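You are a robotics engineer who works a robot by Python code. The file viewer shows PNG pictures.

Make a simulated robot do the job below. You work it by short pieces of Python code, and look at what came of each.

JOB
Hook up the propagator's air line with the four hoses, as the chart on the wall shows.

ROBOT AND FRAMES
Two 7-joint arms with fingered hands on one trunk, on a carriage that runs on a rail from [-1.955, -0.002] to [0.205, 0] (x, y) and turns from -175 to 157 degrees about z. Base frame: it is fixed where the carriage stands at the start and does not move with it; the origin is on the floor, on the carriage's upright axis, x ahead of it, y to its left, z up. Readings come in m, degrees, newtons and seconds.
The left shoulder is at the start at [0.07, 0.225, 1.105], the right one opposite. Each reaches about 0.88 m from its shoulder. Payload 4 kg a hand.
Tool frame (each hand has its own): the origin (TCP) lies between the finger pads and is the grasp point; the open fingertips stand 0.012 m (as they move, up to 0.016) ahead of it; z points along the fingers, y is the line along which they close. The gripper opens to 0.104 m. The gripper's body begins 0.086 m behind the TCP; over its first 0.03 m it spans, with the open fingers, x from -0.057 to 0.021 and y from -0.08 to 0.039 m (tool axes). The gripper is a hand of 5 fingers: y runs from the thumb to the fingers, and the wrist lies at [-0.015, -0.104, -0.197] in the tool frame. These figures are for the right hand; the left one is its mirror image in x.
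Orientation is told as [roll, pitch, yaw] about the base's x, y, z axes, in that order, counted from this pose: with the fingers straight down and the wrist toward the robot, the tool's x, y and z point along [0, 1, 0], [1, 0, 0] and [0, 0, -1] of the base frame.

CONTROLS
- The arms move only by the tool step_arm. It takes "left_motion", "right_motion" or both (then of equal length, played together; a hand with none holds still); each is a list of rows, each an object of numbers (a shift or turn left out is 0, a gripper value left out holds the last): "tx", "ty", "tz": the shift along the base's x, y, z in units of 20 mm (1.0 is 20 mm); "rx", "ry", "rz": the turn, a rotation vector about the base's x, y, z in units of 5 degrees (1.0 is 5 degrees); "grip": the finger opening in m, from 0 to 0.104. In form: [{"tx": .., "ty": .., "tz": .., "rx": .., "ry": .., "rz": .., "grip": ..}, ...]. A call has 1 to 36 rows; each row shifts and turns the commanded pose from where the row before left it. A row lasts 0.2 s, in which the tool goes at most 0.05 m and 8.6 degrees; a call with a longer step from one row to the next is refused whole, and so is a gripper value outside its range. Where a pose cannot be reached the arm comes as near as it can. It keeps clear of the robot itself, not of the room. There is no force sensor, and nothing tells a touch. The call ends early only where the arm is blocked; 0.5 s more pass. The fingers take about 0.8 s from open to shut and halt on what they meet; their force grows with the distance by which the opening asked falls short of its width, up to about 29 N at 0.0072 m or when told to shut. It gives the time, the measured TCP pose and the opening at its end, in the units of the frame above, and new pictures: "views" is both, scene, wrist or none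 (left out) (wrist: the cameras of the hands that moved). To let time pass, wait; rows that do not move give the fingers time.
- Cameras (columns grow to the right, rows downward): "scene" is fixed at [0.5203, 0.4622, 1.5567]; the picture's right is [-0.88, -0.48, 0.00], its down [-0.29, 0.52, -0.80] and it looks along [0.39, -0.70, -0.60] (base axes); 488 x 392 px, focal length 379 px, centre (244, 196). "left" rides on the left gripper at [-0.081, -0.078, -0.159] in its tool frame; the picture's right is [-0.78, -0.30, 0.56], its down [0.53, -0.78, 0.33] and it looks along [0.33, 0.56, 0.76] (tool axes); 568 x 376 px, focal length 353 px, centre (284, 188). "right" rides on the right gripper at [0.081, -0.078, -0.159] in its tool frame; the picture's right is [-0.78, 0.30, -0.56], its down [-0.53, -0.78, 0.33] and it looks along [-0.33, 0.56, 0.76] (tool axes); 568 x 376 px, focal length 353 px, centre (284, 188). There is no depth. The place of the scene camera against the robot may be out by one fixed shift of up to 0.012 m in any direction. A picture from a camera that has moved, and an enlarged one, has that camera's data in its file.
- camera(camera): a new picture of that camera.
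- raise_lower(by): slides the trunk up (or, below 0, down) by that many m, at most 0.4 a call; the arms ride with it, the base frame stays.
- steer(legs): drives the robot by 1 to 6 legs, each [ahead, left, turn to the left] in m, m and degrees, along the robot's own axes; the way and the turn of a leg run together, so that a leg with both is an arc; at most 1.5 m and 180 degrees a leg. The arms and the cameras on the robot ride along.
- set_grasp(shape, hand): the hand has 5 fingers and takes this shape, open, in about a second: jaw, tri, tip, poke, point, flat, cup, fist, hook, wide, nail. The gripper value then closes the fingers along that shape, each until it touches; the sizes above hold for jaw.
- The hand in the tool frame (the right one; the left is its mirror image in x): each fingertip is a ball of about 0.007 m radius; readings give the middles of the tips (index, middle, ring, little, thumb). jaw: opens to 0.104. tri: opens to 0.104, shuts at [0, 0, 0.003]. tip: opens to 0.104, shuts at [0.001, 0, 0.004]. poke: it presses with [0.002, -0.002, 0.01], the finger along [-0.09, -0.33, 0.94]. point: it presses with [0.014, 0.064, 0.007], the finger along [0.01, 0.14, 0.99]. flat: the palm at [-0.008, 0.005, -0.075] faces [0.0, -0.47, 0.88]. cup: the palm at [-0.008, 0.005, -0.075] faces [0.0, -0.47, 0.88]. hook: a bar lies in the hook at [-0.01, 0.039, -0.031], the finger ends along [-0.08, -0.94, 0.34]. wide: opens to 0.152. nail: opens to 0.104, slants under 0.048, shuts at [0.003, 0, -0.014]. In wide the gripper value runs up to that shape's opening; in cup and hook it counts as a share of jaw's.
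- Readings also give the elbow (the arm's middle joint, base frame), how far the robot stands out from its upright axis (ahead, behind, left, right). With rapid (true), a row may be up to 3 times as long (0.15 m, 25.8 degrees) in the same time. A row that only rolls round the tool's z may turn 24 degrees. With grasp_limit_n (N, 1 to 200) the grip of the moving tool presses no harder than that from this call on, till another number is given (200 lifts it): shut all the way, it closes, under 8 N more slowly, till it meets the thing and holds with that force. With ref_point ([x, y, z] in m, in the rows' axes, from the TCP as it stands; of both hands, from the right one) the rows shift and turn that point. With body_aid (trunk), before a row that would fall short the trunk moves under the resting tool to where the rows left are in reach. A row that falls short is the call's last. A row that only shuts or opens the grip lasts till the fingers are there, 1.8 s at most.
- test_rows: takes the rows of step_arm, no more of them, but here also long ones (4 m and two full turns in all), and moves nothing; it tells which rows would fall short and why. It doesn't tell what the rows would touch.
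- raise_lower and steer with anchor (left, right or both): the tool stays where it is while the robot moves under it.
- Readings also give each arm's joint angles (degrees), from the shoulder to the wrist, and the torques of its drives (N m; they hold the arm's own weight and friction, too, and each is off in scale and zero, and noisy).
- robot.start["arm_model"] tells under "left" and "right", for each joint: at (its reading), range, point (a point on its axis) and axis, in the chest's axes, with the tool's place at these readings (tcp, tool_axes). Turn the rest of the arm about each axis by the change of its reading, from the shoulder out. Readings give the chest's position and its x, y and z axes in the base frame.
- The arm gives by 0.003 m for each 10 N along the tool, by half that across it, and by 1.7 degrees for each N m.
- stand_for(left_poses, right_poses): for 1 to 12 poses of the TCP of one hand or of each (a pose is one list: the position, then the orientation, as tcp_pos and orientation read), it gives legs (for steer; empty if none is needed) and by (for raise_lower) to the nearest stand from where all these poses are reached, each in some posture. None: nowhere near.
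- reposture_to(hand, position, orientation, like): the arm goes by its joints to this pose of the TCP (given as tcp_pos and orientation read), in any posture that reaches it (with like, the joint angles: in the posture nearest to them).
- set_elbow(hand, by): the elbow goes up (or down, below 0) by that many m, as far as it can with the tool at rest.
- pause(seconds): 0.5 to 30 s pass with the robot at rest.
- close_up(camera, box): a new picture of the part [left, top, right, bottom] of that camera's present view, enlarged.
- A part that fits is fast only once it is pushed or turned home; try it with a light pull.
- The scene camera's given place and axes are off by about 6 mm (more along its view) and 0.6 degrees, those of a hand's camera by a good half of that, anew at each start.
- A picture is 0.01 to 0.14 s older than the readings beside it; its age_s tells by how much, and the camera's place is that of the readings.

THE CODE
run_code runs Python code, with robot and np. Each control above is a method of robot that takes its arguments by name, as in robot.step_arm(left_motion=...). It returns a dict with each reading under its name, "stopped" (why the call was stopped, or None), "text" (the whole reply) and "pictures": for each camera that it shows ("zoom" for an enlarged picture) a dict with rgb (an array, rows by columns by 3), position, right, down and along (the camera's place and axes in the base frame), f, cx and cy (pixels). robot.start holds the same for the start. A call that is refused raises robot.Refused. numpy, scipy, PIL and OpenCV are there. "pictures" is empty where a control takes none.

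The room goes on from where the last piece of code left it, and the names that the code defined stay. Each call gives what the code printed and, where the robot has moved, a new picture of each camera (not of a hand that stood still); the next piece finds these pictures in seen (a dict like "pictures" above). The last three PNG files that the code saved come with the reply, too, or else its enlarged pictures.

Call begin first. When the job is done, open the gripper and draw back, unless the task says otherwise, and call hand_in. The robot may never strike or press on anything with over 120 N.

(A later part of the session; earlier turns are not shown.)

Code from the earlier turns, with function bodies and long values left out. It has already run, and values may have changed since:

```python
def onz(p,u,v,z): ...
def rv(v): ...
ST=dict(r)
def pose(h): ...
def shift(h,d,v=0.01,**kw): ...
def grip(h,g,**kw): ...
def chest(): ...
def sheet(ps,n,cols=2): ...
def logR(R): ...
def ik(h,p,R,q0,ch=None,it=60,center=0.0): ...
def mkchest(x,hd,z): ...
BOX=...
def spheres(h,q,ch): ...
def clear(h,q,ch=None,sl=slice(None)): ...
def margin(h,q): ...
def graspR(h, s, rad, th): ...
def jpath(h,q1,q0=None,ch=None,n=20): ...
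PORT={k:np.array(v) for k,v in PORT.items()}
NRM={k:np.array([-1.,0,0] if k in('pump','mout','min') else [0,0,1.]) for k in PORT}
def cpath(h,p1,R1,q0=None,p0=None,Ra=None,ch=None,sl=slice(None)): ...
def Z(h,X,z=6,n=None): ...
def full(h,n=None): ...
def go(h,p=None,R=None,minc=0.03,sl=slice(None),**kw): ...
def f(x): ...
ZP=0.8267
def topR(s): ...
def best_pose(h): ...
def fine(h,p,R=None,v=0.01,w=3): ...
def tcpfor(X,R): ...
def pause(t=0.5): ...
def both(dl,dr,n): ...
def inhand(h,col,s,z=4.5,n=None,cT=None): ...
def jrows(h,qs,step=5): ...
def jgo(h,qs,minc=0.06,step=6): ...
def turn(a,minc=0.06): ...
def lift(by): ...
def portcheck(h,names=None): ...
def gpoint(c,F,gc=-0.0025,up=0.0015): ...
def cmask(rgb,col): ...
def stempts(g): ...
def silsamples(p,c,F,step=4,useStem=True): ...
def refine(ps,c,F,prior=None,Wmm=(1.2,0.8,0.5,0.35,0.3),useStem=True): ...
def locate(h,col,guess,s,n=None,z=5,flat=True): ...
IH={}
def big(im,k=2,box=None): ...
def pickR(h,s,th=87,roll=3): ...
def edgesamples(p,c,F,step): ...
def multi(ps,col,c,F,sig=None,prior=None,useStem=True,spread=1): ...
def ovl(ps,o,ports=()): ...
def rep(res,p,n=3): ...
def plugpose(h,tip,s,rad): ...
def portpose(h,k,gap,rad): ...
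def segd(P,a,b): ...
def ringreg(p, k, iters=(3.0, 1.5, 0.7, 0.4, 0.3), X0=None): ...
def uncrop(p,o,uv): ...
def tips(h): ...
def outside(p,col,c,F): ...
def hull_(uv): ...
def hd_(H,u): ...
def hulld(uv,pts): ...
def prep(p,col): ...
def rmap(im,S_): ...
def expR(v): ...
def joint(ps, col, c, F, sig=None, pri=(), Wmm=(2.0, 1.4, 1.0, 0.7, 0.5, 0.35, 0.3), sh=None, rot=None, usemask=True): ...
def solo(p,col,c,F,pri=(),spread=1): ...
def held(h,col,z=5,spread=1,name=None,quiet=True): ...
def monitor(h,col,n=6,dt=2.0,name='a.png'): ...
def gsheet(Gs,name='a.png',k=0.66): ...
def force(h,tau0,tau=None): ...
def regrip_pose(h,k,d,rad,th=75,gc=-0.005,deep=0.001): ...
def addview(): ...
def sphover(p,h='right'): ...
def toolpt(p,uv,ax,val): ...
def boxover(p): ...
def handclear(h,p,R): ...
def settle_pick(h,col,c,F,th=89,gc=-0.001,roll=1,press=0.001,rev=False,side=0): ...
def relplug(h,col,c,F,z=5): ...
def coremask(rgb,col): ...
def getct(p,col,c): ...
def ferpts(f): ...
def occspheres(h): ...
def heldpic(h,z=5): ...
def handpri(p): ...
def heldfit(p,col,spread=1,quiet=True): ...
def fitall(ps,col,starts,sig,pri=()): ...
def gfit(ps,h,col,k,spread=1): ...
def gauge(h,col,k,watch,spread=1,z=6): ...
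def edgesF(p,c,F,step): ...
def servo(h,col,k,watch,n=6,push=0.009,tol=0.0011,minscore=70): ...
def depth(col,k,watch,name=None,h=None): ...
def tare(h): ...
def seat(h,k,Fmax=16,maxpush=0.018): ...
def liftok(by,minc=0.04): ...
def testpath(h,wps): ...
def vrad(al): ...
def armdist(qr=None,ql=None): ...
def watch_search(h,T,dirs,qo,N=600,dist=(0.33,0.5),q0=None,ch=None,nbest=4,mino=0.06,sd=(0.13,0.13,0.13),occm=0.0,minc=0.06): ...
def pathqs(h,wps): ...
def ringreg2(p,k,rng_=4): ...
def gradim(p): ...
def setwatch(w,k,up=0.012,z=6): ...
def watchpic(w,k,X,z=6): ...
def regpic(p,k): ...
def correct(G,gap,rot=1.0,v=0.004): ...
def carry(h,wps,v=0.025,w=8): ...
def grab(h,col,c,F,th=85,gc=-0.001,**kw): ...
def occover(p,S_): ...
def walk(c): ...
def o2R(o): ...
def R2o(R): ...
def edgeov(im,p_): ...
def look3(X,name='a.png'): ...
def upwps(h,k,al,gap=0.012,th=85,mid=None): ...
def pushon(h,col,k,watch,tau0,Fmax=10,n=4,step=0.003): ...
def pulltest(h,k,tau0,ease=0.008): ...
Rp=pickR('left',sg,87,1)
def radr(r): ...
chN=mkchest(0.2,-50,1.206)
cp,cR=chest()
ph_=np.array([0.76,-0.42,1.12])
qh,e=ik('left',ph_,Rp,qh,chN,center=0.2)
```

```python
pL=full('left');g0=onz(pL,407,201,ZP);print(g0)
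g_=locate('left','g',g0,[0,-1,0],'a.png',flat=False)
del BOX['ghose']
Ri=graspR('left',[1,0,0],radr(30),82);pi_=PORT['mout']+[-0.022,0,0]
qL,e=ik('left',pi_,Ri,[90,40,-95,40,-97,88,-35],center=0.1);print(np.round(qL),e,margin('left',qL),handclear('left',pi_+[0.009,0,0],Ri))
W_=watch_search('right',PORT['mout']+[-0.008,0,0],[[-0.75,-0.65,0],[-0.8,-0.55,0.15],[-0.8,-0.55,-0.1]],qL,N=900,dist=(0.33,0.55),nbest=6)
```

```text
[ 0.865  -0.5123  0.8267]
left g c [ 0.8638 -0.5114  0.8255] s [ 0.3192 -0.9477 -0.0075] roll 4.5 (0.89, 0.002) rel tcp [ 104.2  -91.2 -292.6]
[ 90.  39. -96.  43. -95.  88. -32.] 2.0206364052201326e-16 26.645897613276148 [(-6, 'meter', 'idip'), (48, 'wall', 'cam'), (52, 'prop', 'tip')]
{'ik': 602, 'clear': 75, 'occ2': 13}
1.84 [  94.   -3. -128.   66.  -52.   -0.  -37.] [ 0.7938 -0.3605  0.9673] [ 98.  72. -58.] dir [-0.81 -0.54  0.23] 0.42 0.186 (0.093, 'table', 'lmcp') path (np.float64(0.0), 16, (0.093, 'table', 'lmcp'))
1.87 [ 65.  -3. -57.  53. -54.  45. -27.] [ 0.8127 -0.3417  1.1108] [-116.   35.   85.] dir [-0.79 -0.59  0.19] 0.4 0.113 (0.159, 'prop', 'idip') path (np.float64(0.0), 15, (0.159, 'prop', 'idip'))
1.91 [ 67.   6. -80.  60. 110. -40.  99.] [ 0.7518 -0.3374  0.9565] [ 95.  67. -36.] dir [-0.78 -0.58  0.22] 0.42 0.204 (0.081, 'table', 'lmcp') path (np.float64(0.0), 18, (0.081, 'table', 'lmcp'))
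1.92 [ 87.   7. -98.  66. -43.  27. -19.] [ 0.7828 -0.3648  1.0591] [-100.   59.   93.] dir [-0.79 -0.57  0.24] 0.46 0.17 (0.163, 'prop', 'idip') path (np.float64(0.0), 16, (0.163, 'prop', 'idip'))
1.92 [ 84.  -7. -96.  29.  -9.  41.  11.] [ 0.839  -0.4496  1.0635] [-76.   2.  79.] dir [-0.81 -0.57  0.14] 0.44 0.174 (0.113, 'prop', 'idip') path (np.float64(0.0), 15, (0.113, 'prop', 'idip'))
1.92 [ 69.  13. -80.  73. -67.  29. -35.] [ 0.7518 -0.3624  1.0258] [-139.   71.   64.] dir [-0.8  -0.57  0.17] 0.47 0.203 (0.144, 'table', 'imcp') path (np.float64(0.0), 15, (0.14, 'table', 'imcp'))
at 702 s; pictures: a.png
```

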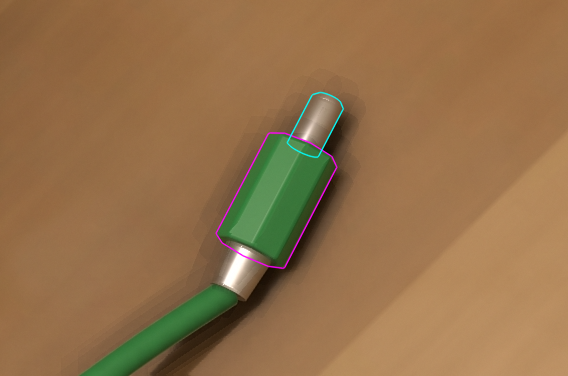

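```python
cg=g_[0].copy();cg[2]=ZP;Fg=g_[1]
Rp=pickR('left',Fg[:,0],86,1);pp=tcpfor(gpoint(cg,Fg,-0.001,0.0),Rp);print(handclear('left',pp,Rp))
Ri=graspR('left',[1,0,0],radr(30),84);a_=logR(Ri@Rp.T)
wpsL=[(pp+[0,0,0.03],Rp),(pp,Rp),(pp+[-0.005,0.03,0.07],expR(a_*0.1)@Rp),(np.array([0.88,-0.36,0.96]),expR(a_*0.55)@Rp),(np.array([0.93,-0.26,0.97]),Ri),(PORT['mout']+[-0.04,0,0],Ri)]
testpath('left',wpsL);qsL=pathqs('left',wpsL)
W_=watch_search('right',PORT['mout']+[-0.008,0,0],[[-0.75,-0.65,0],[-0.8,-0.58,0.05],[-0.8,-0.55,-0.1]],qL,N=2500,dist=(0.5,0.68),nbest=0,sd=(0.08,0.08,0.08),minc=0.04)
rs=[]
for w in W_:
    d_=min(armdist(qr=w[1],ql=q) for q in qsL[::2])
    if d_>0.035:rs.append((w[0],d_,w))
for s_,d_,w in rs[:8]:print(round(s_,2),d_,np.round(w[1]),w[2],np.round(R2o(w[3])),np.round(w[4],2),round(w[5],2),w[7],'path',cpath('right',w[2],w[3])[1:])
```

```text
[(8, 'table', 'mdip'), (59, 'prop', 'mpip'), (100, 'trap', 'ipip')]
reach False left hand would fall short: row 5, 6, 7, 8, 9, 10 (row 5: the arm is stretched; short by 0.013 m and 1.0 degrees; another posture of the arm reaches the last pose; with body_aid the robot looks for a place from which the rows are in reach)
left fingertips at the last pose, as now bent (base frame): [[0.986, -0.226, 0.951], [0.969, -0.227, 0.949], [0.946, -0.224, 1.013], [0.935, -0.222, 1.018], [0.977, -0.265, 0.973]]
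    [  77.5   -8.9 -114.     4.  -107.7   70.1  -85.3] 0.1624 2 (0.045, 'table', 'tip')
    [  75.3   -8.6 -124.1    4.   -97.5   67.6  -83.7] 0.0661 2 (0.016, 'table', 'tip')
    [  81.8   -8.2 -126.1    4.   -91.1   75.3  -82.6] 0.0548 2 (0.039, 'table', 'tip')
    [  95.7   23.9 -110.9   52.1  -95.8   87.6  -40.7] 0.0563 8 (0.029, 'prop', 'ipip')
    [  95.    43.  -102.8   60.9  -89.5   88.4  -19.2] 0.0 26 (0.056, 'prop', 'tip')
    [  92.9   40.6 -101.7   48.1  -89.9   87.6  -29.3] 0.0 27 (0.028, 'meter', 'ipip')
{'ik': 1265, 'clear': 264, 'occ2': 8}
2.25 0.039 [ 66.  31. -86.  81. 102. -22.  99.] [ 0.642  -0.4497  0.9336] [ 87.  53. -52.] [-0.82 -0.55  0.15] 0.58 (0.062, 'table', 'little') path (np.float64(0.0), 18, (0.062, 'table', 'little'))
2.25 0.045 [  96.   14. -133.   92.  -50.   -9.  -46.] [ 0.6616 -0.359   0.9248] [ 99.  77. -54.] [-0.88 -0.46  0.09] 0.52 (0.055, 'table', 'mpip') path (np.float64(0.0), 14, (0.055, 'table', 'mpip'))
2.25 0.062 [ 53.  27. -69.  75. -57.  48. -59.] [ 0.624  -0.4017  0.9171] [-127.   69.   85.] [-0.82 -0.57 -0.05] 0.58 (0.044, 'table', 'ipip') path (np.float64(0.0), 15, (0.044, 'table', 'ipip'))
2.27 0.057 [ 59.  31. -77.  76. 117. -30.  79.] [ 0.6284 -0.4633  0.9206] [ 94.  54. -43.] [-0.81 -0.58  0.1 ] 0.6 (0.052, 'table', 'ring') path (np.float64(0.0), 18, (0.052, 'table', 'ring'))
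2.27 0.051 [ 55.  28. -71.  71. 118. -28.  69.] [ 0.6445 -0.4818  0.9219] [ 96.  47. -44.] [-0.8  -0.59  0.1 ] 0.6 (0.041, 'table', 'little') path (np.float64(0.0), 18, (0.041, 'table', 'little'))
2.32 0.042 [ 59.  40. -77.  91. -60.  32. -46.] [ 0.5887 -0.4521  0.9647] [-132.   72.   68.] [-0.84 -0.54  0.04] 0.65 (0.1, 'table', 'ipip') path (np.float64(0.0), 15, (0.1, 'table', 'ipip'))
2.32 0.054 [ 57.  13. -63.  38. 139. -75.  52.] [ 0.62   -0.4408  0.9326] [133.  55.  13.] [-0.75 -0.66  0.01] 0.58 (0.04, 'table', 'mmcp') path (np.float64(0.0), 18, (0.04, 'table', 'mmcp'))
2.36 0.065 [ 51.  19. -61.  54. 137. -63.  28.] [ 0.6067 -0.4104  0.9322] [104.  33.  -8.] [-0.81 -0.58  0.08] 0.58 (0.04, 'table', 'lmcp') path (np.float64(0.0), 18, (0.04, 'table', 'lmcp'))
at 702 s; pictures: scene
```

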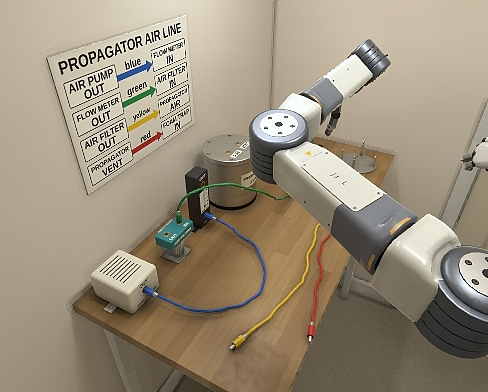

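```python
def chain(h,wps,q,ch,sl=slice(2,None)):
    q,e=ik(h,*wps[0],q,ch,center=0.1);qs=[q];pa,Ra=wps[0];print('  start',np.round(q),round(e,4),round(margin(h,q)))
    for p1,R1 in wps[1:]:
        a=cpath(h,p1,R1,q,pa,Ra,ch,sl);print('   ',*a)
        for t in(0.33,0.66):qs.append(ik(h,pa+(p1-pa)*t,expR(logR(R1@Ra.T)*t)@Ra,qs[-1],ch,center=0.02)[0])
        q=a[0];qs.append(q);pa,Ra=np.array(p1),R1
    return qs
def armd(qr,ql,ch):
    A,ra,_=spheres('right',qr,ch);B,rb,_=spheres('left',ql,ch)
    return round(float((np.linalg.norm(A[:,None]-B[None],axis=2)-ra[:,None]-rb[None]).min()),3)
for hd in(-74,-80):
    ch=mkchest(0.2,hd,1.206);print(hd);qsL=chain('left',wpsL,[72,36,-89,64,-139,65,-93],ch)
ch=mkchest(0.2,-78,1.206);qsL=chain('left',wpsL,[72,36,-89,64,-139,65,-93],ch)
W_=watch_search('right',PORT['mout']+[-0.008,0,0],[[-0.8,-0.58,0.05],[-0.85,-0.5,0.05]],qsL[-1],N=2500,dist=(0.48,0.7),nbest=0,sd=(0.08,0.08,0.08),minc=0.04,ch=ch,q0=[80,0,-100,60,-40,0,-20])
rs=[]
for w in W_:
    d_=min(armd(w[1],q,ch) for q in qsL)
    if d_>0.035:rs.append((w[0],d_,w))
for s_,d_,w in rs[:10]:print(round(s_,2),d_,np.round(w[1]),w[2],np.round(R2o(w[3])),np.round(w[4],2),round(w[5],2),w[7])
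```

```text
-74
  start [  78.   38.  -96.   47. -127.   81.  -68.] 0.0 34
    [  75.7   35.6  -98.6   42.9 -124.6   77.3  -67.2] 0.0 36 (0.014, 'table', 'tip')
    [  84.    45.8  -99.8   60.3 -120.8   87.3  -58.7] 0.0 28 (0.037, 'table', 'tip')
    [  90.2   68.7  -96.1   81.2 -108.6   96.5  -32.4] 0.0 18 (0.03, 'prop', 'ipip')
    [ 88.3  85.5 -90.7  82.8 -96.7  92.8 -15.5] 0.0 19 (0.056, 'prop', 'tip')
    [ 86.5  84.2 -89.8  72.2 -96.9  90.9 -24.5] 0.0 23 (0.028, 'meter', 'ipip')
-80
  start [  76.   49.  -94.   56. -127.   83.  -65.] 0.0 32
    [  74.4   47.3  -96.8   52.4 -125.8   78.8  -63.8] 0.0 34 (0.014, 'table', 'tip')
    [  82.4   56.7  -97.4   67.2 -122.2   88.6  -56.9] 0.0 26 (0.037, 'table', 'tip')
    [  87.2   78.9  -92.3   85.6 -109.7   97.2  -32.4] 0.0 18 (0.03, 'prop', 'ipip')
    [ 83.1  95.3 -86.5  85.4 -96.   91.8 -16.5] 0.0 18 (0.056, 'prop', 'tip')
    [ 80.4  93.9 -84.9  74.8 -95.8  89.7 -25.5] 0.0 24 (0.028, 'meter', 'ipip')
  start [  77.   46.  -95.   53. -127.   82.  -66.] 0.0 33
    [  75.    43.5  -97.5   49.5 -125.4   78.4  -64.7] 0.0 35 (0.014, 'table', 'tip')
    [  83.1   53.1  -98.4   65.1 -121.8   88.2  -57.4] 0.0 27 (0.037, 'table', 'tip')
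    [  88.5   75.6  -93.8   84.2 -109.4   97.1  -32.3] 0.0 18 (0.03, 'prop', 'ipip')
    [ 85.2  92.1 -88.   84.7 -96.5  92.4 -16.1] 0.0 19 (0.056, 'prop', 'tip')
    [ 82.8  90.7 -86.6  74.1 -96.5  90.4 -25.1] 0.0 24 (0.028, 'meter', 'ipip')
{'ik': 2052, 'clear': 11}
1.61 0.054 [ 68. -10. -87.  59. -53.  43. -45.] [ 0.6433 -0.3729  0.9825] [-114.   66.   86.] [-0.87 -0.49  0.06] 0.56 (0.109, 'table', 'iprox')
1.7 0.064 [ 71.  -5. -90.  68. -57.  36. -43.] [ 0.6267 -0.3812  0.9918] [-123.   73.   76.] [-0.87 -0.48  0.1 ] 0.58 (0.12, 'table', 'ipip')
1.73 0.04 [ 59.  -8. -70.  59. -44.  44. -46.] [ 0.63   -0.4335  1.046 ] [-125.   41.   67.] [-0.86 -0.51  0.02] 0.6 (0.159, 'table', 'imcp')
1.75 0.069 [ 70.  -2. -94.  78. -48.  18. -27.] [ 0.6224 -0.3734  1.0008] [-113.   51.   71.] [-0.92 -0.4   0.02] 0.6 (0.129, 'table', 'iprox')
1.75 0.089 [ 66.  -8. -82.  57. -54.  56. -64.] [ 0.6052 -0.3655  0.9724] [-131.   74.   83.] [-0.86 -0.51  0.06] 0.57 (0.103, 'table', 'ipip')
1.76 0.078 [ 54.  -5. -76.  65. -68.  31. -65.] [ 0.6278 -0.4091  0.9682] [-180.   68.   16.] [-0.87 -0.48  0.03] 0.6 (0.086, 'table', 'mprox')
1.76 0.088 [ 73.   0. -96.  73. -70.  18. -47.] [ 0.6082 -0.4378  0.9798] [150.  76. -18.] [-0.87 -0.48  0.11] 0.63 (0.108, 'table', 'mpip')
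1.77 0.093 [ 64.  -3. -80.  65. -56.  48. -60.] [ 0.5967 -0.3943  0.9893] [-145.   72.   62.] [-0.86 -0.51  0.07] 0.61 (0.119, 'table', 'ipip')
1.79 0.136 [ 68.   2. -90.  72. -65.  43. -58.] [ 0.5673 -0.3869  0.9411] [-165.   87.   44.] [-0.88 -0.47  0.07] 0.62 (0.095, 'table', 'ipip')
1.81 0.078 [ 57.  -6. -79.  64. -75.  29. -72.] [ 0.6346 -0.4079  0.9558] [134.  68. -24.] [-0.87 -0.48  0.08] 0.59 (0.076, 'table', 'mprox')
at 702 s; pictures: none, as the robot has not moved
```

```python
turn(-24.5)
qsL=chain('left',wpsL,ST['left_joint angles'],chest())
W_=watch_search('right',PORT['mout']+[-0.008,0,0],[[-0.82,-0.57,0.08]],qsL[-1],N=2000,dist=(0.5,0.62),nbest=0,sd=(0.05,0.05,0.06),minc=0.05,q0=[80,0,-100,60,-40,20,-30])
rs=[]
for w in W_:
    d_=min(armd(w[1],q,chest()) for q in qsL)
    if d_>0.05:rs.append((w[0],d_,w))
for s_,d_,w in rs[:6]:print(round(s_,2),d_,np.round(w[1]),w[2],np.round(R2o(w[3])),np.round(w[4],2),round(w[5],2),w[7],cpath('right',w[2],w[3]))
```

```text
sweep (0.192, 'prop', 'mdip', 'left', np.float64(0.0))
[0.2011, -0.0007, -73.7] [0.1996, -0.0003, 1.2049]
  start [  79.   38.  -99.   48. -124.   80.  -67.] 0.0 35
    [  76.8   35.9 -101.    43.6 -123.    76.5  -66.5] 0.0 37 (0.014, 'table', 'tip')
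    [  85.    45.7 -101.5   60.4 -119.9   86.8  -58.5] 0.0 28 (0.037, 'table', 'tip')
    [  91.2   68.5  -97.2   81.1 -108.3   96.4  -32.5] 0.0 19 (0.029, 'prop', 'ipip')
    [ 89.2  85.4 -91.5  82.7 -96.7  92.9 -15.5] 0.0 19 (0.056, 'prop', 'tip')
    [ 87.4  84.1 -90.5  72.3 -97.1  91.  -24.5] 0.0 23 (0.028, 'meter', 'ipip')
{'ik': 1693, 'clear': 8}
1.52 0.058 [ 77.  -4. -92.  57. -49.  43. -44.] [ 0.6321 -0.4499  0.9829] [-99.  71.  95.] [-0.82 -0.56  0.09] 0.62 (0.114, 'table', 'ipip') (array([ 77. ,  -4.1, -93.1,  56.6, -47. ,  43.3, -44.7]), np.float64(0.0), 14, (0.114, 'table', 'ipip'))
1.53 0.058 [ 71.  -5. -88.  53. -48.  43. -54.] [ 0.6392 -0.4506  0.9692] [-117.   71.   80.] [-0.82 -0.57  0.05] 0.61 (0.098, 'table', 'iprox') (array([ 67.5,  -5.8, -80.7,  52.4, -57.5,  46.8, -50.9]), np.float64(0.0), 14, (0.097, 'table', 'iprox'))
1.54 0.062 [ 72.  -8. -94.  54. -51.  38. -44.] [ 0.654  -0.4313  0.9382] [-100.   71.   93.] [-0.84 -0.55  0.02] 0.59 (0.069, 'table', 'ipip') (array([ 72.6,  -8.2, -95.3,  53.3, -49.1,  37.6, -45. ]), np.float64(0.0), 14, (0.069, 'table', 'ipip'))
1.54 0.053 [ 76.  -7. -95.  62. -53.  43. -47.] [ 0.6434 -0.373   0.969 ] [-96.  77. 110.] [-0.85 -0.51  0.11] 0.55 (0.101, 'table', 'ipip') (array([ 75. ,  -7.2, -92.8,  61.3, -55.4,  44.4, -46.8]), np.float64(0.0), 12, (0.101, 'table', 'ipip'))
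1.54 0.065 [ 73.  -7. -90.  54. -49.  54. -59.] [ 0.6271 -0.391   0.9662] [-105.   75.  106.] [-0.83 -0.55  0.08] 0.57 (0.097, 'table', 'ipip') (array([ 67.1,  -7.8, -78.4,  54. , -63.4,  59.3, -54.4]), np.float64(0.0), 13, (0.097, 'table', 'ipip'))
1.56 0.065 [ 74.  -3. -96.  64. -57.  30. -52.] [ 0.6378 -0.4242  0.957 ] [-163.   84.   35.] [-0.85 -0.52  0.09] 0.59 (0.086, 'table', 'mpip') (array([ 73.4,  -2.7, -95.2,  64.2, -58.6,  30.4, -51.4]), np.float64(0.0), 13, (0.086, 'table', 'mpip'))
at 704 s; pictures: scene, right, left
```

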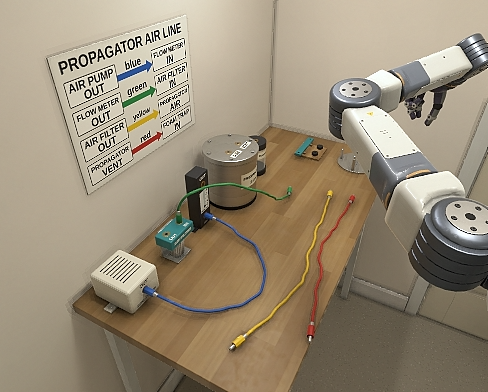

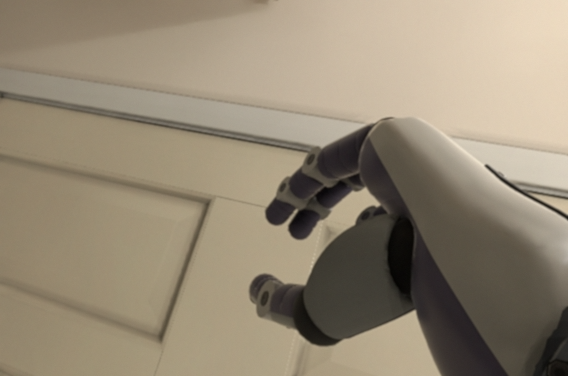

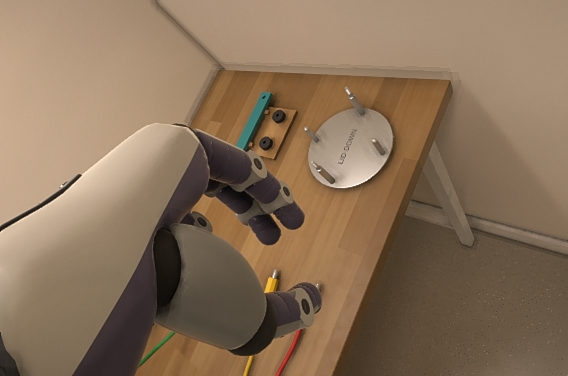

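```python
go('left',pp+[-0.01,0,0.16],Rp,v=0.03,w=8)
w=rs[0][2];print(min(armdist(qr=q) for q in pathqs('right',[(w[2],w[3])])))
go('right',w[2],w[3],v=0.03,w=8);print(armdist())
r_=setwatch('right','mout')
print(type(r_));sheet([r_ if not isinstance(r_,tuple) else r_[0],full('right')],'a.png')
```

```text
left at [ 0.855  -0.5119  0.9878] [-4.2, -0.7, 18.5] err mm [ 1.6 -1.7 -2.4] deg 0.38 q [87.4, 42.7, -89.0, 57.1, -128.5, 95.7, -73.0]
0.145
right at [ 0.6319 -0.4484  0.9844] [-100.4, 70.7, 94.8] err mm [-0.2  1.5  1.5] deg 0.47 q [70.9, -4.2, -81.9, 56.9, -62.0, 48.6, -39.9]
0.143
watch right mout (array([0.8 , 0.45]), 0.42, 1, 0) 0.37
<class 'numpy.ndarray'>
at 711 s; pictures: scene, right, left, a.png
```

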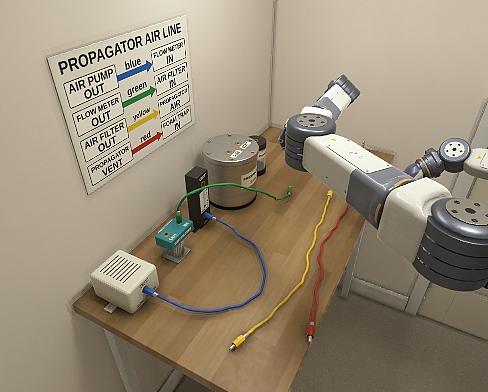

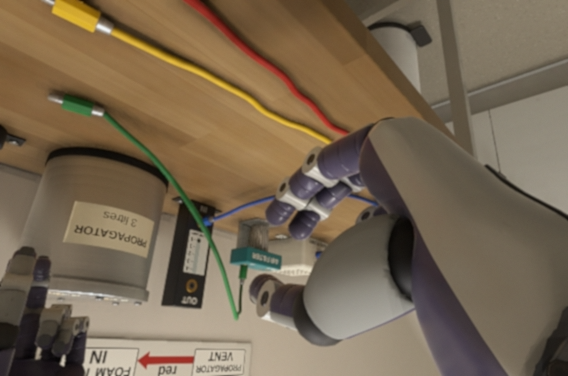

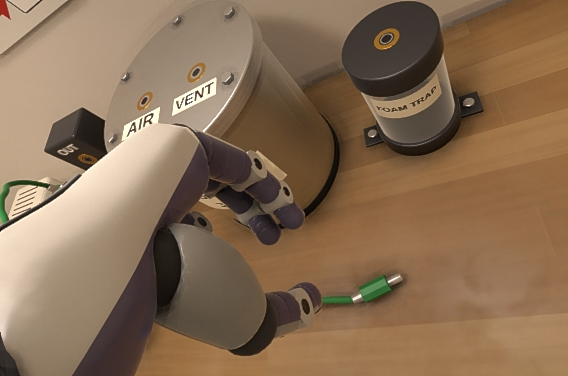

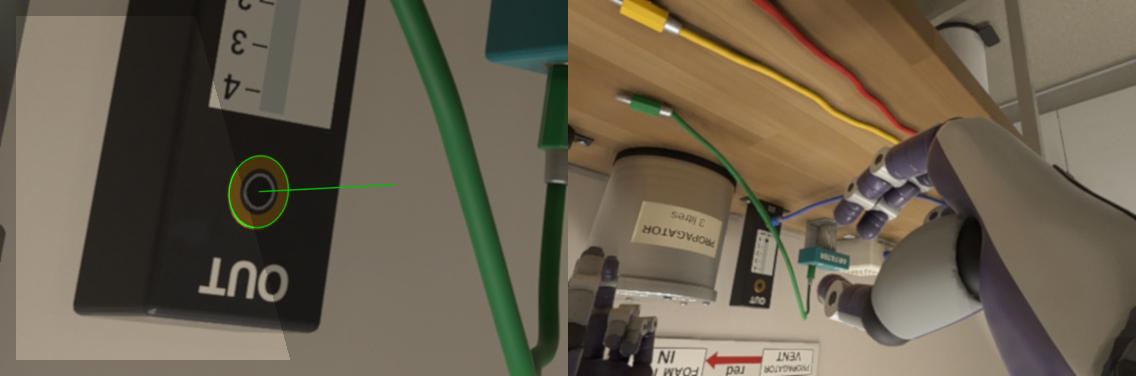

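```python
h='left'
g_=locate('left','g',cg,Fg[:,0]);cg,Fg=g_[0],g_[1]
Rp=pickR('left',Fg[:,0],85,1);pp=tcpfor(gpoint(cg,Fg,-0.001,0.0),Rp)
go(h,pp+[0,0,0.05],Rp,minc=0.01,v=0.02)
Ri=graspR('left',[1,0,0],radr(30),85);a_=logR(Ri@Rp.T)
wpsL=[(pp+[-0.01,0.03,0.06],expR(a_*0.2)@Rp),(np.array([0.855,-0.38,0.95]),expR(a_*0.75)@Rp),(np.array([0.91,-0.265,0.968]),Ri),(PORT['mout']+[-0.045,0,0],Ri)]
print(testpath(h,[(pp,Rp)]+wpsL),[armdist(ql=q) for q in pathqs(h,[(pp,Rp)]+wpsL)[::4]])
sheet([g_[2],full('right')],'a.png')
```

```text
left g c [ 0.8626 -0.5108  0.8267] s [ 0.3144 -0.9493  0.0002] roll 3.4 (0.95, 0.002) rel tcp [   8.9    0.9 -161.5]
left at [ 0.8639 -0.5094  0.8823] [-4.5, -0.9, 18.6] err mm [1.8 0.2 2.1] deg 0.58 q [77.6, 40.3, -90.7, 51.3, -129.9, 84.7, -68.6]
reach True 
    [  74.6   37.   -95.3   45.5 -127.7   78.1  -66.3] 0.0015 34 (0.014, 'table', 'tip')
    [  80.7   46.1  -94.4   60.2 -121.2   88.9  -52.4] 0.0015 26 (0.045, 'table', 'tip')
    [  87.1   66.7  -92.3   80.2 -102.5   95.7  -17.3] 0.0015 19 (0.047, 'prop', 'ipip')
    [ 86.7  85.7 -89.1  86.1 -95.8  93.5 -13.1] 0.0015 20 (0.067, 'prop', 'tip')
    [ 85.4  84.4 -88.1  72.7 -96.3  91.7 -25.1] 0.0015 22 (0.032, 'meter', 'ipip')
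(True, 0.014) [0.076, 0.064, 0.061, 0.078, 0.106, 0.151, 0.205, 0.26, 0.306, 0.306]
at 713 s; pictures: scene, left, a.png
```

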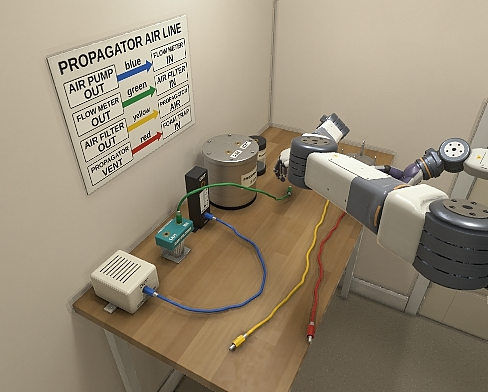

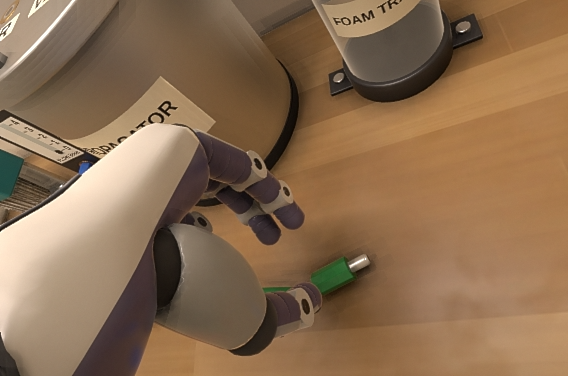

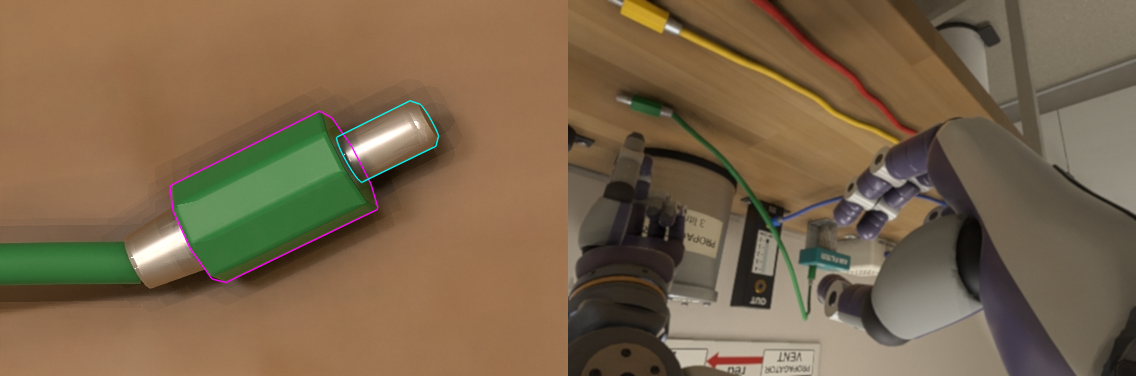

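```python
ps0,o0=grab(h,'g',cg,Fg,th=85)
ims=ovl(ps0,o0)
assert o0[3][0]>60 and abs(IH[h][0][2]-0.005)<0.004
for w_ in wpsL:
    carry(h,[w_],v=0.025,w=8);ims.append(full('right'))
G=gauge(h,'g','mout',['right'])
sheet(ims+[full('scene')]+ovl(G['ps'],G['o'],['mout']),'a.png')
```

```text
opening 0.0271 [[-0.0094, 0.0215, 0.0043], [0.0092, 0.0218, 0.0042], [0.0254, -0.0071, -0.0553], [0.0354, -0.0082, -0.0612], [0.0007, -0.0235, 0.0032]]
left at [ 0.8615 -0.5089  0.8516] [-5.1, -1.0, 18.0] err mm [-0.6  0.7  1.4] deg 0.34 q [74.7, 39.0, -91.2, 49.4, -130.6, 81.3, -67.0]
 plug [ 0.8639 -0.5106  0.8273] [ 0.319 -0.948 -0.016] [225.7] err [-2.3  1.1 20.3] deg [-0.1 -0.1 -0.6]
 plug [ 0.8631 -0.5111  0.827 ] [ 0.316 -0.949 -0.007] [204.3] err [1.7 0.6 3.8] deg [0. 0. 0.]
 plug [ 0.8628 -0.5107  0.827 ] [ 0.304 -0.952  0.018] [196.1] err [ 0.1 -0.1  1.8] deg [0. 0. 0.]
opening 0.008 [[-0.0081, 0.0108, 0.0049], [0.0091, 0.0128, 0.0037], [0.0243, -0.0071, -0.06], [0.036, -0.0086, -0.0661], [0.0008, -0.013, 0.003]]
  c [-0.  -0.6  6.3] s [-0.992 -0.089  0.089] tip [-25.8  -2.9   8.6] [0. 0.] [149.5]
  [0.8523, -0.4809, 0.8895] [  77.   46.  -87.   59. -126.   91.  -54.] (0.129, 'prop', 'flange') (0.0079, [[-8.9, 9.8, 4.9], [9.1, 12.8, 3.7], [0.8, -13.0, 3.0]])
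  [0.8548, -0.3801, 0.9503] [  75.   66.  -75.   80. -108.  101.  -19.] (0.125, 'prop', 'flange') (0.0073, [[-8.9, 9.8, 4.9], [9.1, 12.8, 3.7], [-0.5, -13.3, 3.1]])
  [0.9087, -0.2648, 0.9687] [ 70.  85. -71.  86. -97.  95. -13.] (0.132, 'wall', 'cam') (0.0073, [[-8.9, 9.8, 4.9], [9.1, 12.8, 3.7], [-0.5, -13.3, 3.1]])
  [0.972, -0.2445, 0.9656] [ 70.  84. -70.  73. -99.  93. -25.] (0.071, 'wall', 'cam') (0.0073, [[-8.9, 9.8, 4.9], [9.1, 12.8, 3.7], [-0.5, -13.3, 3.1]])
  c [ 0.  -0.8  6.7] s [-0.991 -0.08   0.112] tip [-25.8  -2.8   9.6] [0. 0.] [148.7]
t 725.3 gap 18.2 lat [ 0.   -5.52 -3.5 ] turn [0.  1.8 4.6] shifts [-0.   0.   0.2 -0.1] [48.0, 141.7] reg [([1.7, 0.8], 0.96)] in hand [-0.3 -1.   6.1] [-0.99 -0.08  0.1 ] 0.6
at 725 s; pictures: scene, left, a.png
```

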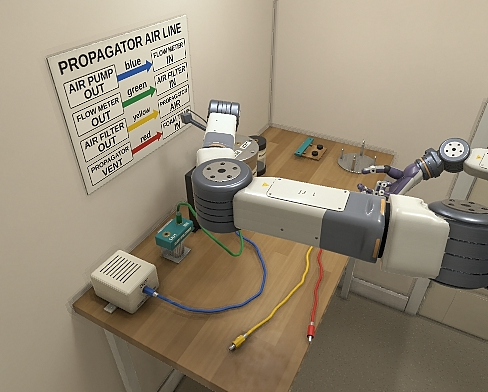

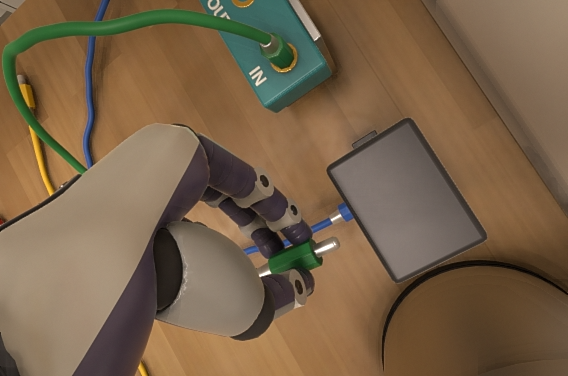

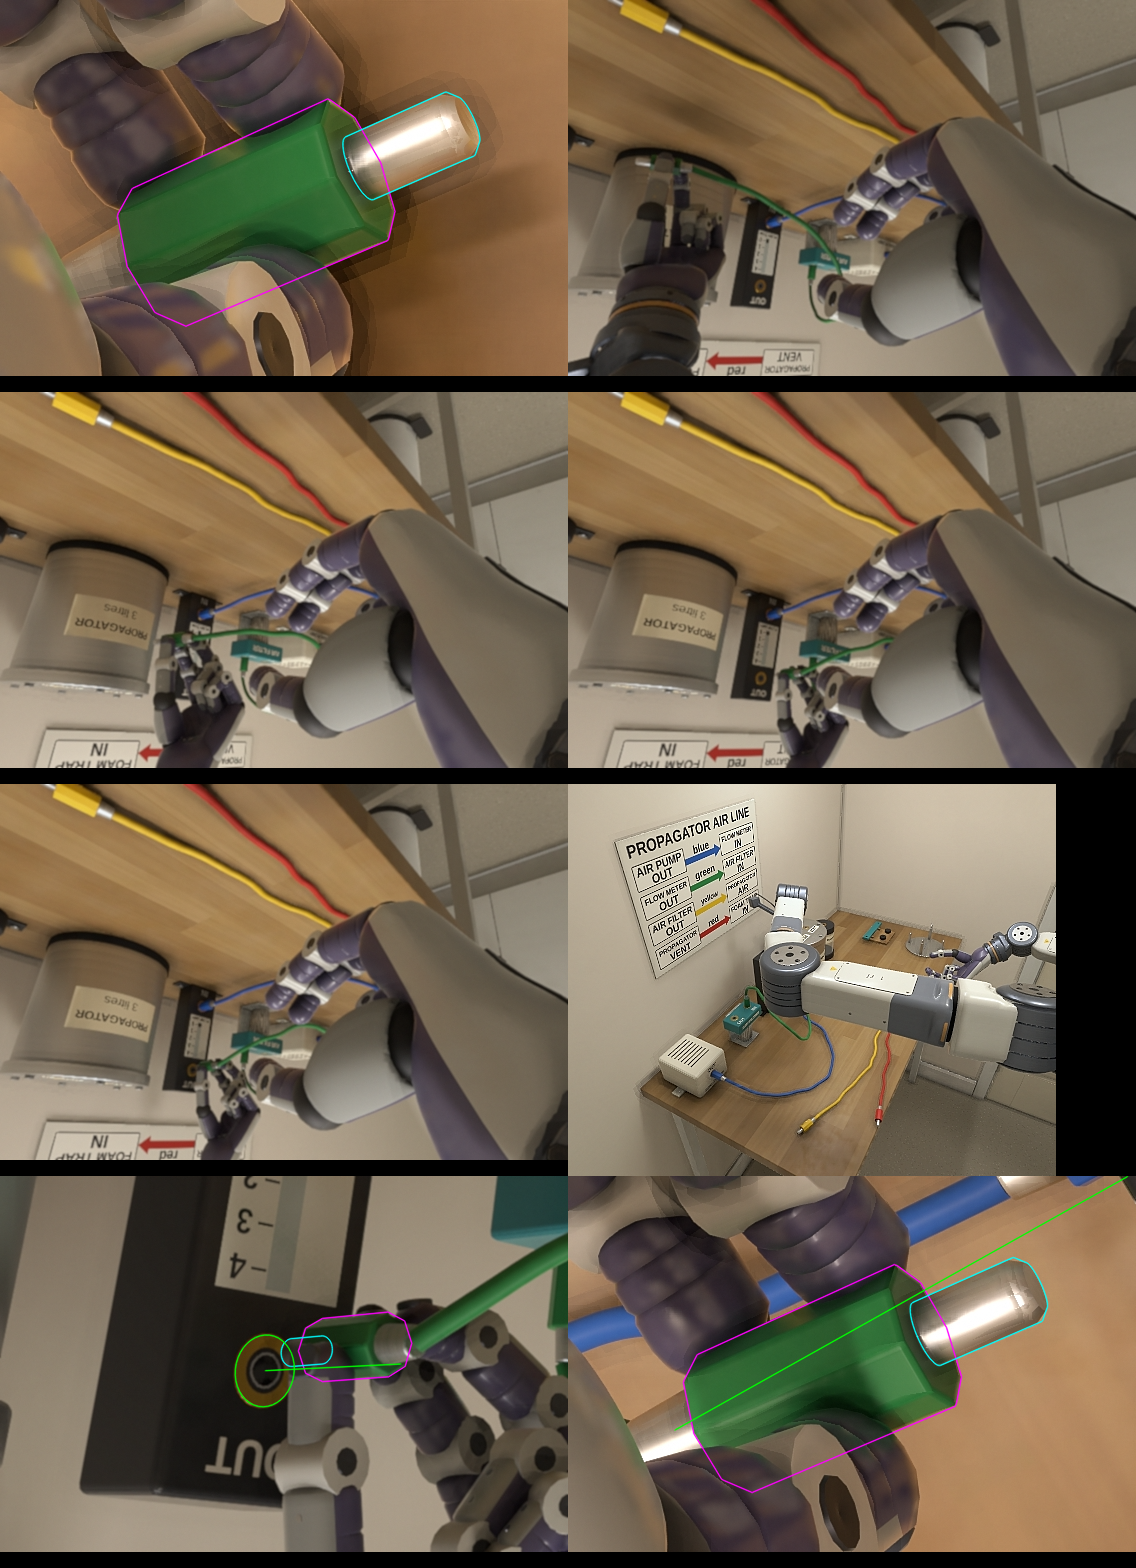

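```python
correct(G,0.006,0.8,v=0.008)
pause(0.5);tau0=tare(h)
Gs=servo(h,'g','mout',['right'],push=0.007,n=4)
print('F',np.round(force(h,tau0),1),handclear(h,*pose(h)))
gsheet(Gs,k=0.8)
```

```text
c [ 0.  -0.8  6.7] s [-0.991 -0.084  0.102] tip [-25.8  -2.9   9.4] [0. 0.] [121.6]
t 726.9 gap 4.8 lat [ 0.   -0.37 -0.68] turn [0.  0.4 0.9] shifts [-0.   0.   0.2 -0.1] [52.8, 119.3] reg [([1.6, 0.9], 0.91)] in hand [-0.2 -1.   6.3] [-0.99 -0.08  0.1 ] 0.6
pushed (0.0074, [[-9.4, 9.9, 5.0], [9.1, 12.8, 3.7], [-0.5, -13.3, 3.1]])
  c [-0.1 -0.7  6.8] s [-0.992 -0.129 -0.014] tip [-25.9  -4.1   6.4] [0. 0.] [67.5]
t 728.0 gap -6.0 lat [ 0.    0.69 -0.17] turn [ 0.   0.1 -0.2] shifts [-0.   0.  -0.1 -0.2] [31.3, 67.9] reg [([1.6, 0.8], 0.79)] in hand [-1.  -1.6  5.2] [-0.99 -0.07  0.09] 0.6
F [ 2.7 -0.8  1.9] [(5, 'meter', 'idip'), (43, 'wall', 'cam'), (56, 'prop', 'tip')]
at 728 s; pictures: scene, left, a.png
```

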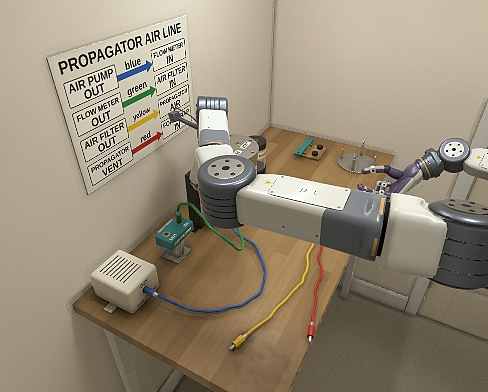

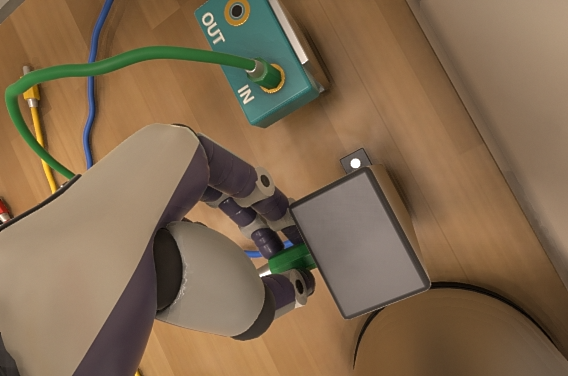

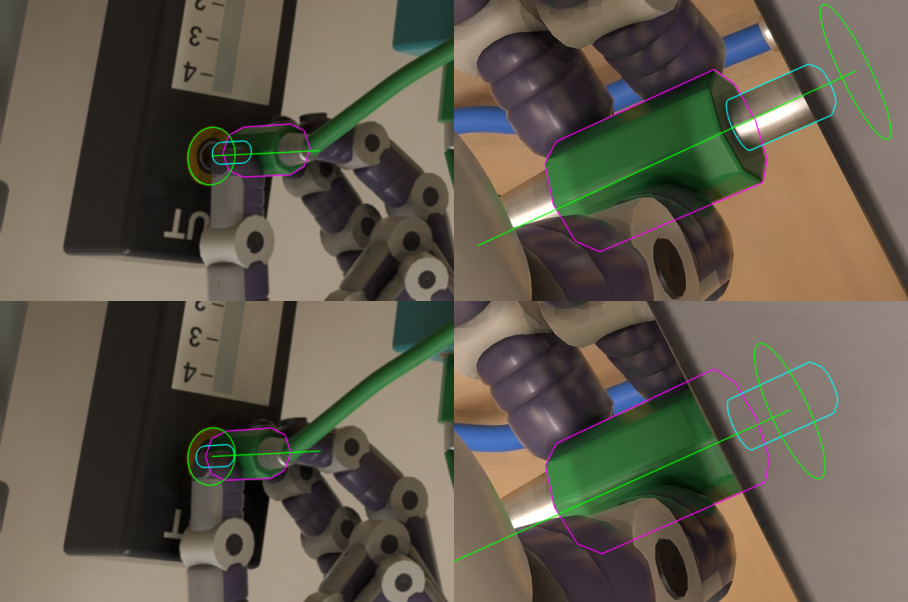

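```python
Gs=pushon(h,'g','mout',['right'],tau0,Fmax=9,n=4);gsheet(Gs,k=0.7)
```

```text
c [ 0.4 -0.9  6.3] s [-0.982 -0.166 -0.085] tip [-25.2  -5.2   4.1] [0. 0.] [70.0]
t 728.8 gap -6.8 lat [ 0.    0.1  -0.13] turn [-0.  -0.3 -0.1] shifts [-0.   0.   0.1 -0.2] [40.6, 66.0] reg [([1.2, 0.2], 0.76)] in hand [ 0.  -1.   6.1] [-0.99 -0.07  0.1 ] 0.6
   F [ 5.9 -1.9  2. ] (0.0074, [[-9.4, 9.9, 5.0], [10.2, 11.4, 3.9], [-0.5, -13.3, 3.1]]) (3, 'meter', 'idip')
  c [ 1.8 -0.8  6.2] s [-0.967 -0.205 -0.155] tip [-23.4  -6.1   2.2] [0. 0.] [65.7]
t 729.6 gap -8.2 lat [0.   0.13 0.08] turn [0.  0.2 0.8] shifts [ 0.   0.   0.4 -0.1] [35.5, 61.7] reg [([1.0, -0.4], 0.75)] in hand [ 0.4 -1.2  5.7] [-0.99 -0.09  0.1 ] 0.6
   F [ 9.5 -2.5 -0.2] (0.0074, [[-9.4, 9.9, 5.0], [10.2, 11.4, 3.9], [1.4, -12.9, 3.0]]) (2, 'meter', 'idip')
at 730 s; pictures: scene, left, a.png
```

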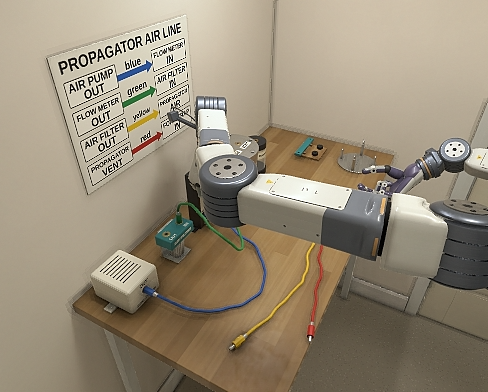

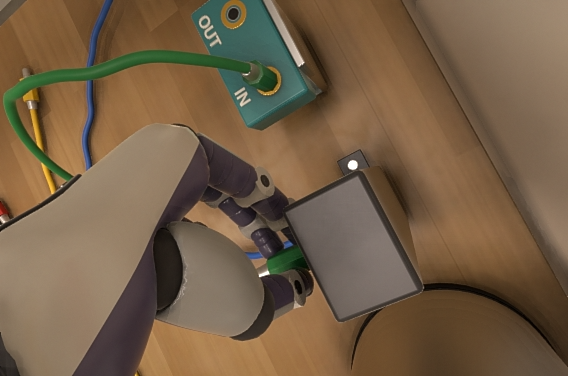

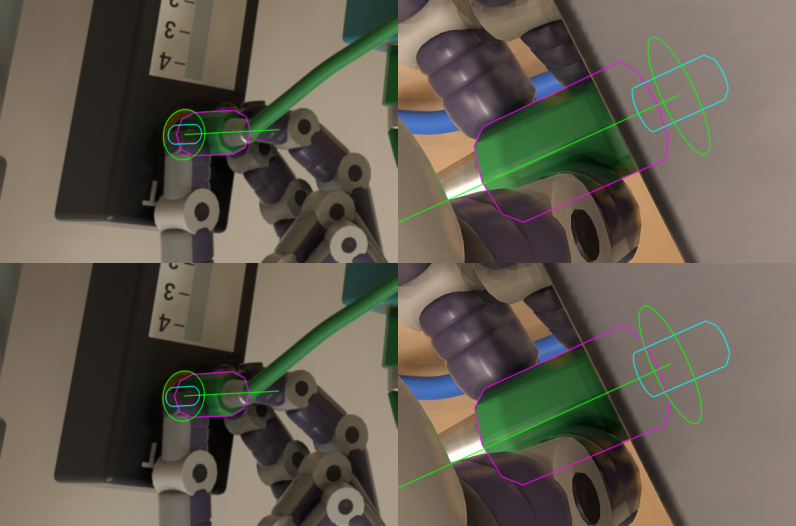

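```python
def reseat(h,k,rad,th=71,gc=-0.004,d=0.0085,ease=0.0055):
    n=NRM[k];shift(h,n*ease,0.004);grip(h,0.026,grasp_limit_n=200);shift(h,n*0.005,0.004)
    pr_,Rr=regrip_pose(h,k,d,rad,th,gc=gc);print(handclear(h,pr_,Rr),handclear(h,pr_-n*0.005,Rr))
    fine(h,pr_,Rr,v=0.004,w=3)
reseat(h,'mout',radr(30))
depth('g','mout',['right','left'],'a.png',h=h)
```

```text
opening 0.0287 [[-0.0093, 0.0209, 0.0039], [0.008, 0.0195, 0.0048], [0.0254, -0.0064, -0.0586], [0.0353, -0.0083, -0.0631], [0.0003, -0.0217, 0.0022]]
[(6, 'meter', 'idip'), (55, 'prop', 'tip'), (65, 'filter', 'mpip')] [(1, 'meter', 'idip'), (54, 'prop', 'tip'), (64, 'filter', 'mpip')]
left fine err mm [-1.9 -0.3 -0.1] deg [ 0.1 -0.2 -0.3]
mout depth mm 8.2 tilt [ 0.   0.4 -0.7] [41.7, 129.5] [7.9, 7.6, 5.2] [([1.4, 0.9], 0.69), (0.05, 0.0)]
at 734 s; pictures: scene, left, a.png
```

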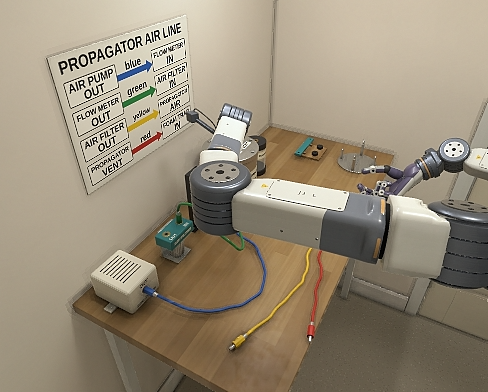

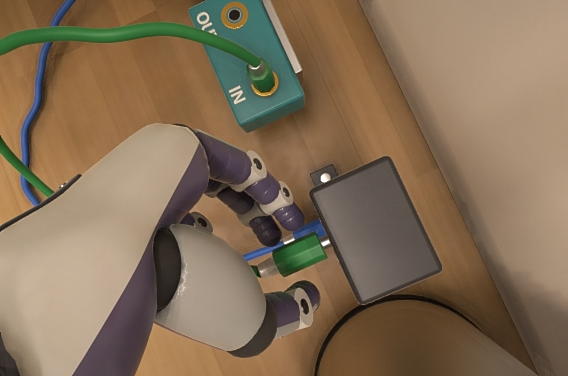

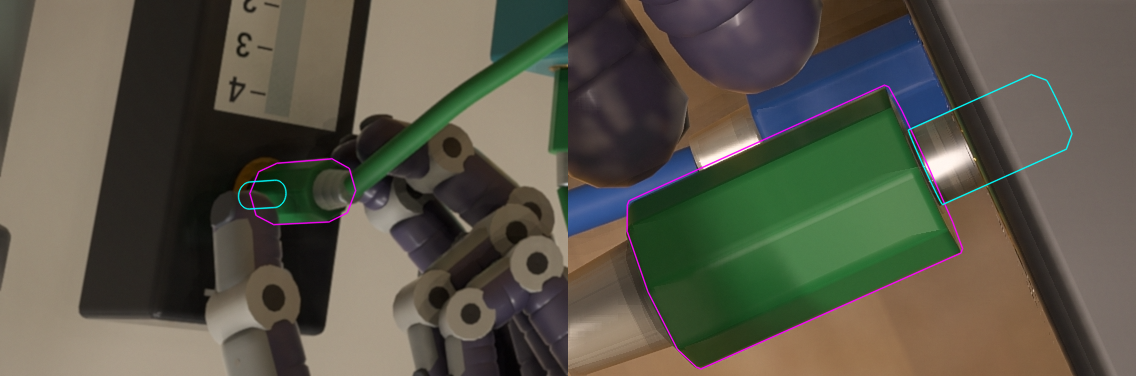

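```python
shift(h,[0.0012,0,0],0.002)
seat(h,'mout')
shift(h,radr(30)*0.03+[-0.003,0,0],0.006)
depth('g','mout',['right','left'],'a.png',h=h)
```

```text
opening 0.0099 [[-0.008, 0.0111, 0.0039], [0.0096, 0.0099, 0.0037], [0.0254, -0.0068, -0.0608], [0.0357, -0.008, -0.0665], [0.0, -0.0131, 0.0023]]
  push 3.0 moved -0.4 F along 4.9 [ 4.9 -2.6  1.7]
  push 6.0 moved 1.1 F along 9.2 [ 9.2 -3.4  3.1]
  push 9.0 moved 4.7 F along 9.1 [ 9.1 -3.7  2.5]
  push 12.0 moved 6.5 F along 12.4 [12.4 -5.   3.7]
  push 15.0 moved 6.5 F along 19.2 [19.2 -6.8  4.2]
  hold 15.0 moved 6.5 F along 19.3 [19.3 -6.3  4.3]
  ease 4.4 moved 4.9 F along 1.7 [ 1.7 -3.2  1.5]
  pull 2.4 moved 4.4 F along -3.6 [-3.6 -1.7  3.2]
  rest 5.4 moved 4.9 F along 1.7 [ 1.7 -2.7  1. ]
(0.0092, [[-9.0, 11.0, 4.8], [7.9, 10.2, 4.2], [0.2, -13.1, 1.7]])
opening 0.0306 [[-0.0089, 0.0219, 0.0042], [0.0093, 0.0219, 0.0044], [0.0253, -0.0073, -0.0564], [0.0359, -0.0084, -0.0618], [0.0006, -0.022, 0.0029]]
mout depth mm 13.2 tilt [-0.  -0.  -1.3] [38.0, 110.0] [13.0, 9.8, 9.7] [([1.5, 0.9], 0.88), (0.01, 0.0)]
at 746 s; pictures: scene, left, a.png
```

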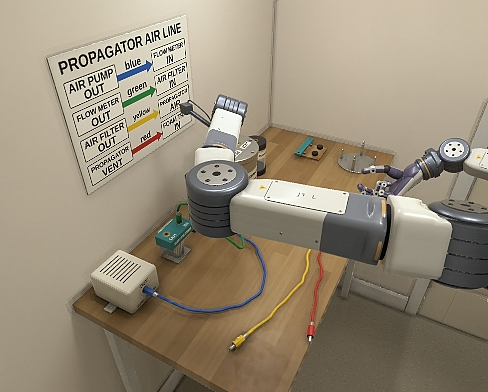

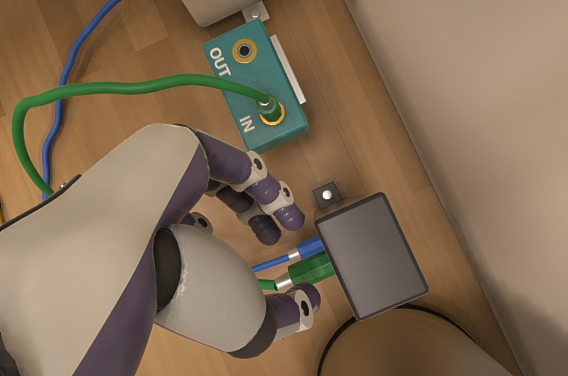

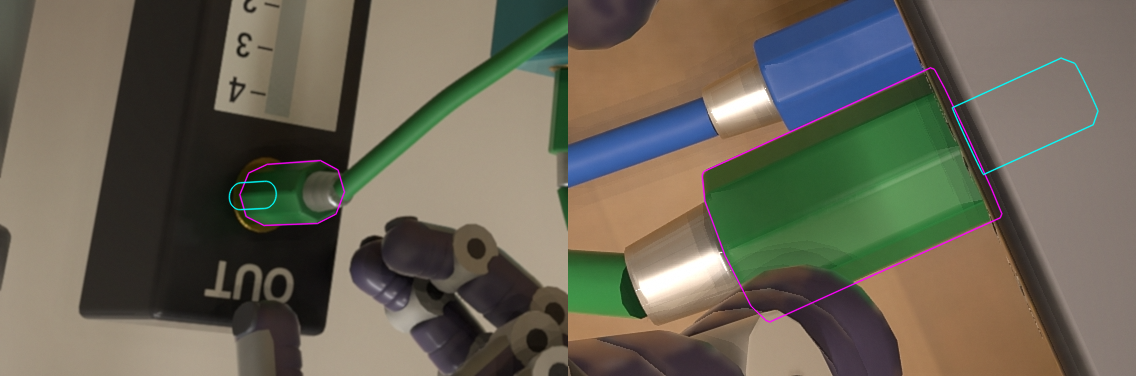

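```python
tp,R_=pose(h)
wps=[(tp+radr(30)*0.05+[-0.01,0,0.02],R_),(np.array([0.86,-0.30,1.12]),pickR('left',[0.6,-0.8,0],85,1)),(np.array([0.74,-0.45,1.10]),pickR('left',[0,-1,0],85,1))]
testpath(h,wps);print([armdist(ql=q) for q in pathqs(h,wps)[::3]]);carry(h,wps,v=0.025,w=8)
pL=full('left');sheet([pL,full('right'),Z('scene',[0.85,-0.3,0.9],1.8)],'a.png')
```

```text
reach True 
    [  73.1   91.7  -63.6   84.4 -108.   100.6  -15.9] 0.0015 14 (0.046, 'meter', 'tip')
    [ 136.    68.9 -130.2   95.5 -108.   113.   -53.9] 0.0164 2 (0.088, 'meter', 'tip')
    [ 118.9   53.8 -114.7   97.4 -110.4   98.4  -66.5] 0.0015 3 (0.165, 'prop', 'ipip')
[0.306, 0.306, 0.306, 0.306, 0.306, 0.27, 0.207, 0.151]
  [0.9866, -0.2032, 1.0551] [  73.   92.  -63.   84. -108.  100.  -16.] (0.101, 'wall', 'cam') (0.0297, [[-9.1, 20.5, 3.8], [8.4, 20.9, 4.4], [0.6, -22.0, 2.9]])
  [0.86, -0.2999, 1.121] [ 132.   70. -125.   95. -110.  115.  -55.] (0.272, 'prop', 'flange') (0.0297, [[-9.1, 20.5, 3.8], [8.4, 20.9, 4.4], [0.6, -22.0, 2.9]])
  [0.7405, -0.4503, 1.0992] [ 122.   52. -120.   97. -108.   96.  -67.] (0.321, 'prop', 'flange') (0.0297, [[-9.1, 20.5, 3.8], [8.4, 20.9, 4.4], [0.6, -22.0, 2.9]])
at 751 s; pictures: scene, left, a.png
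```

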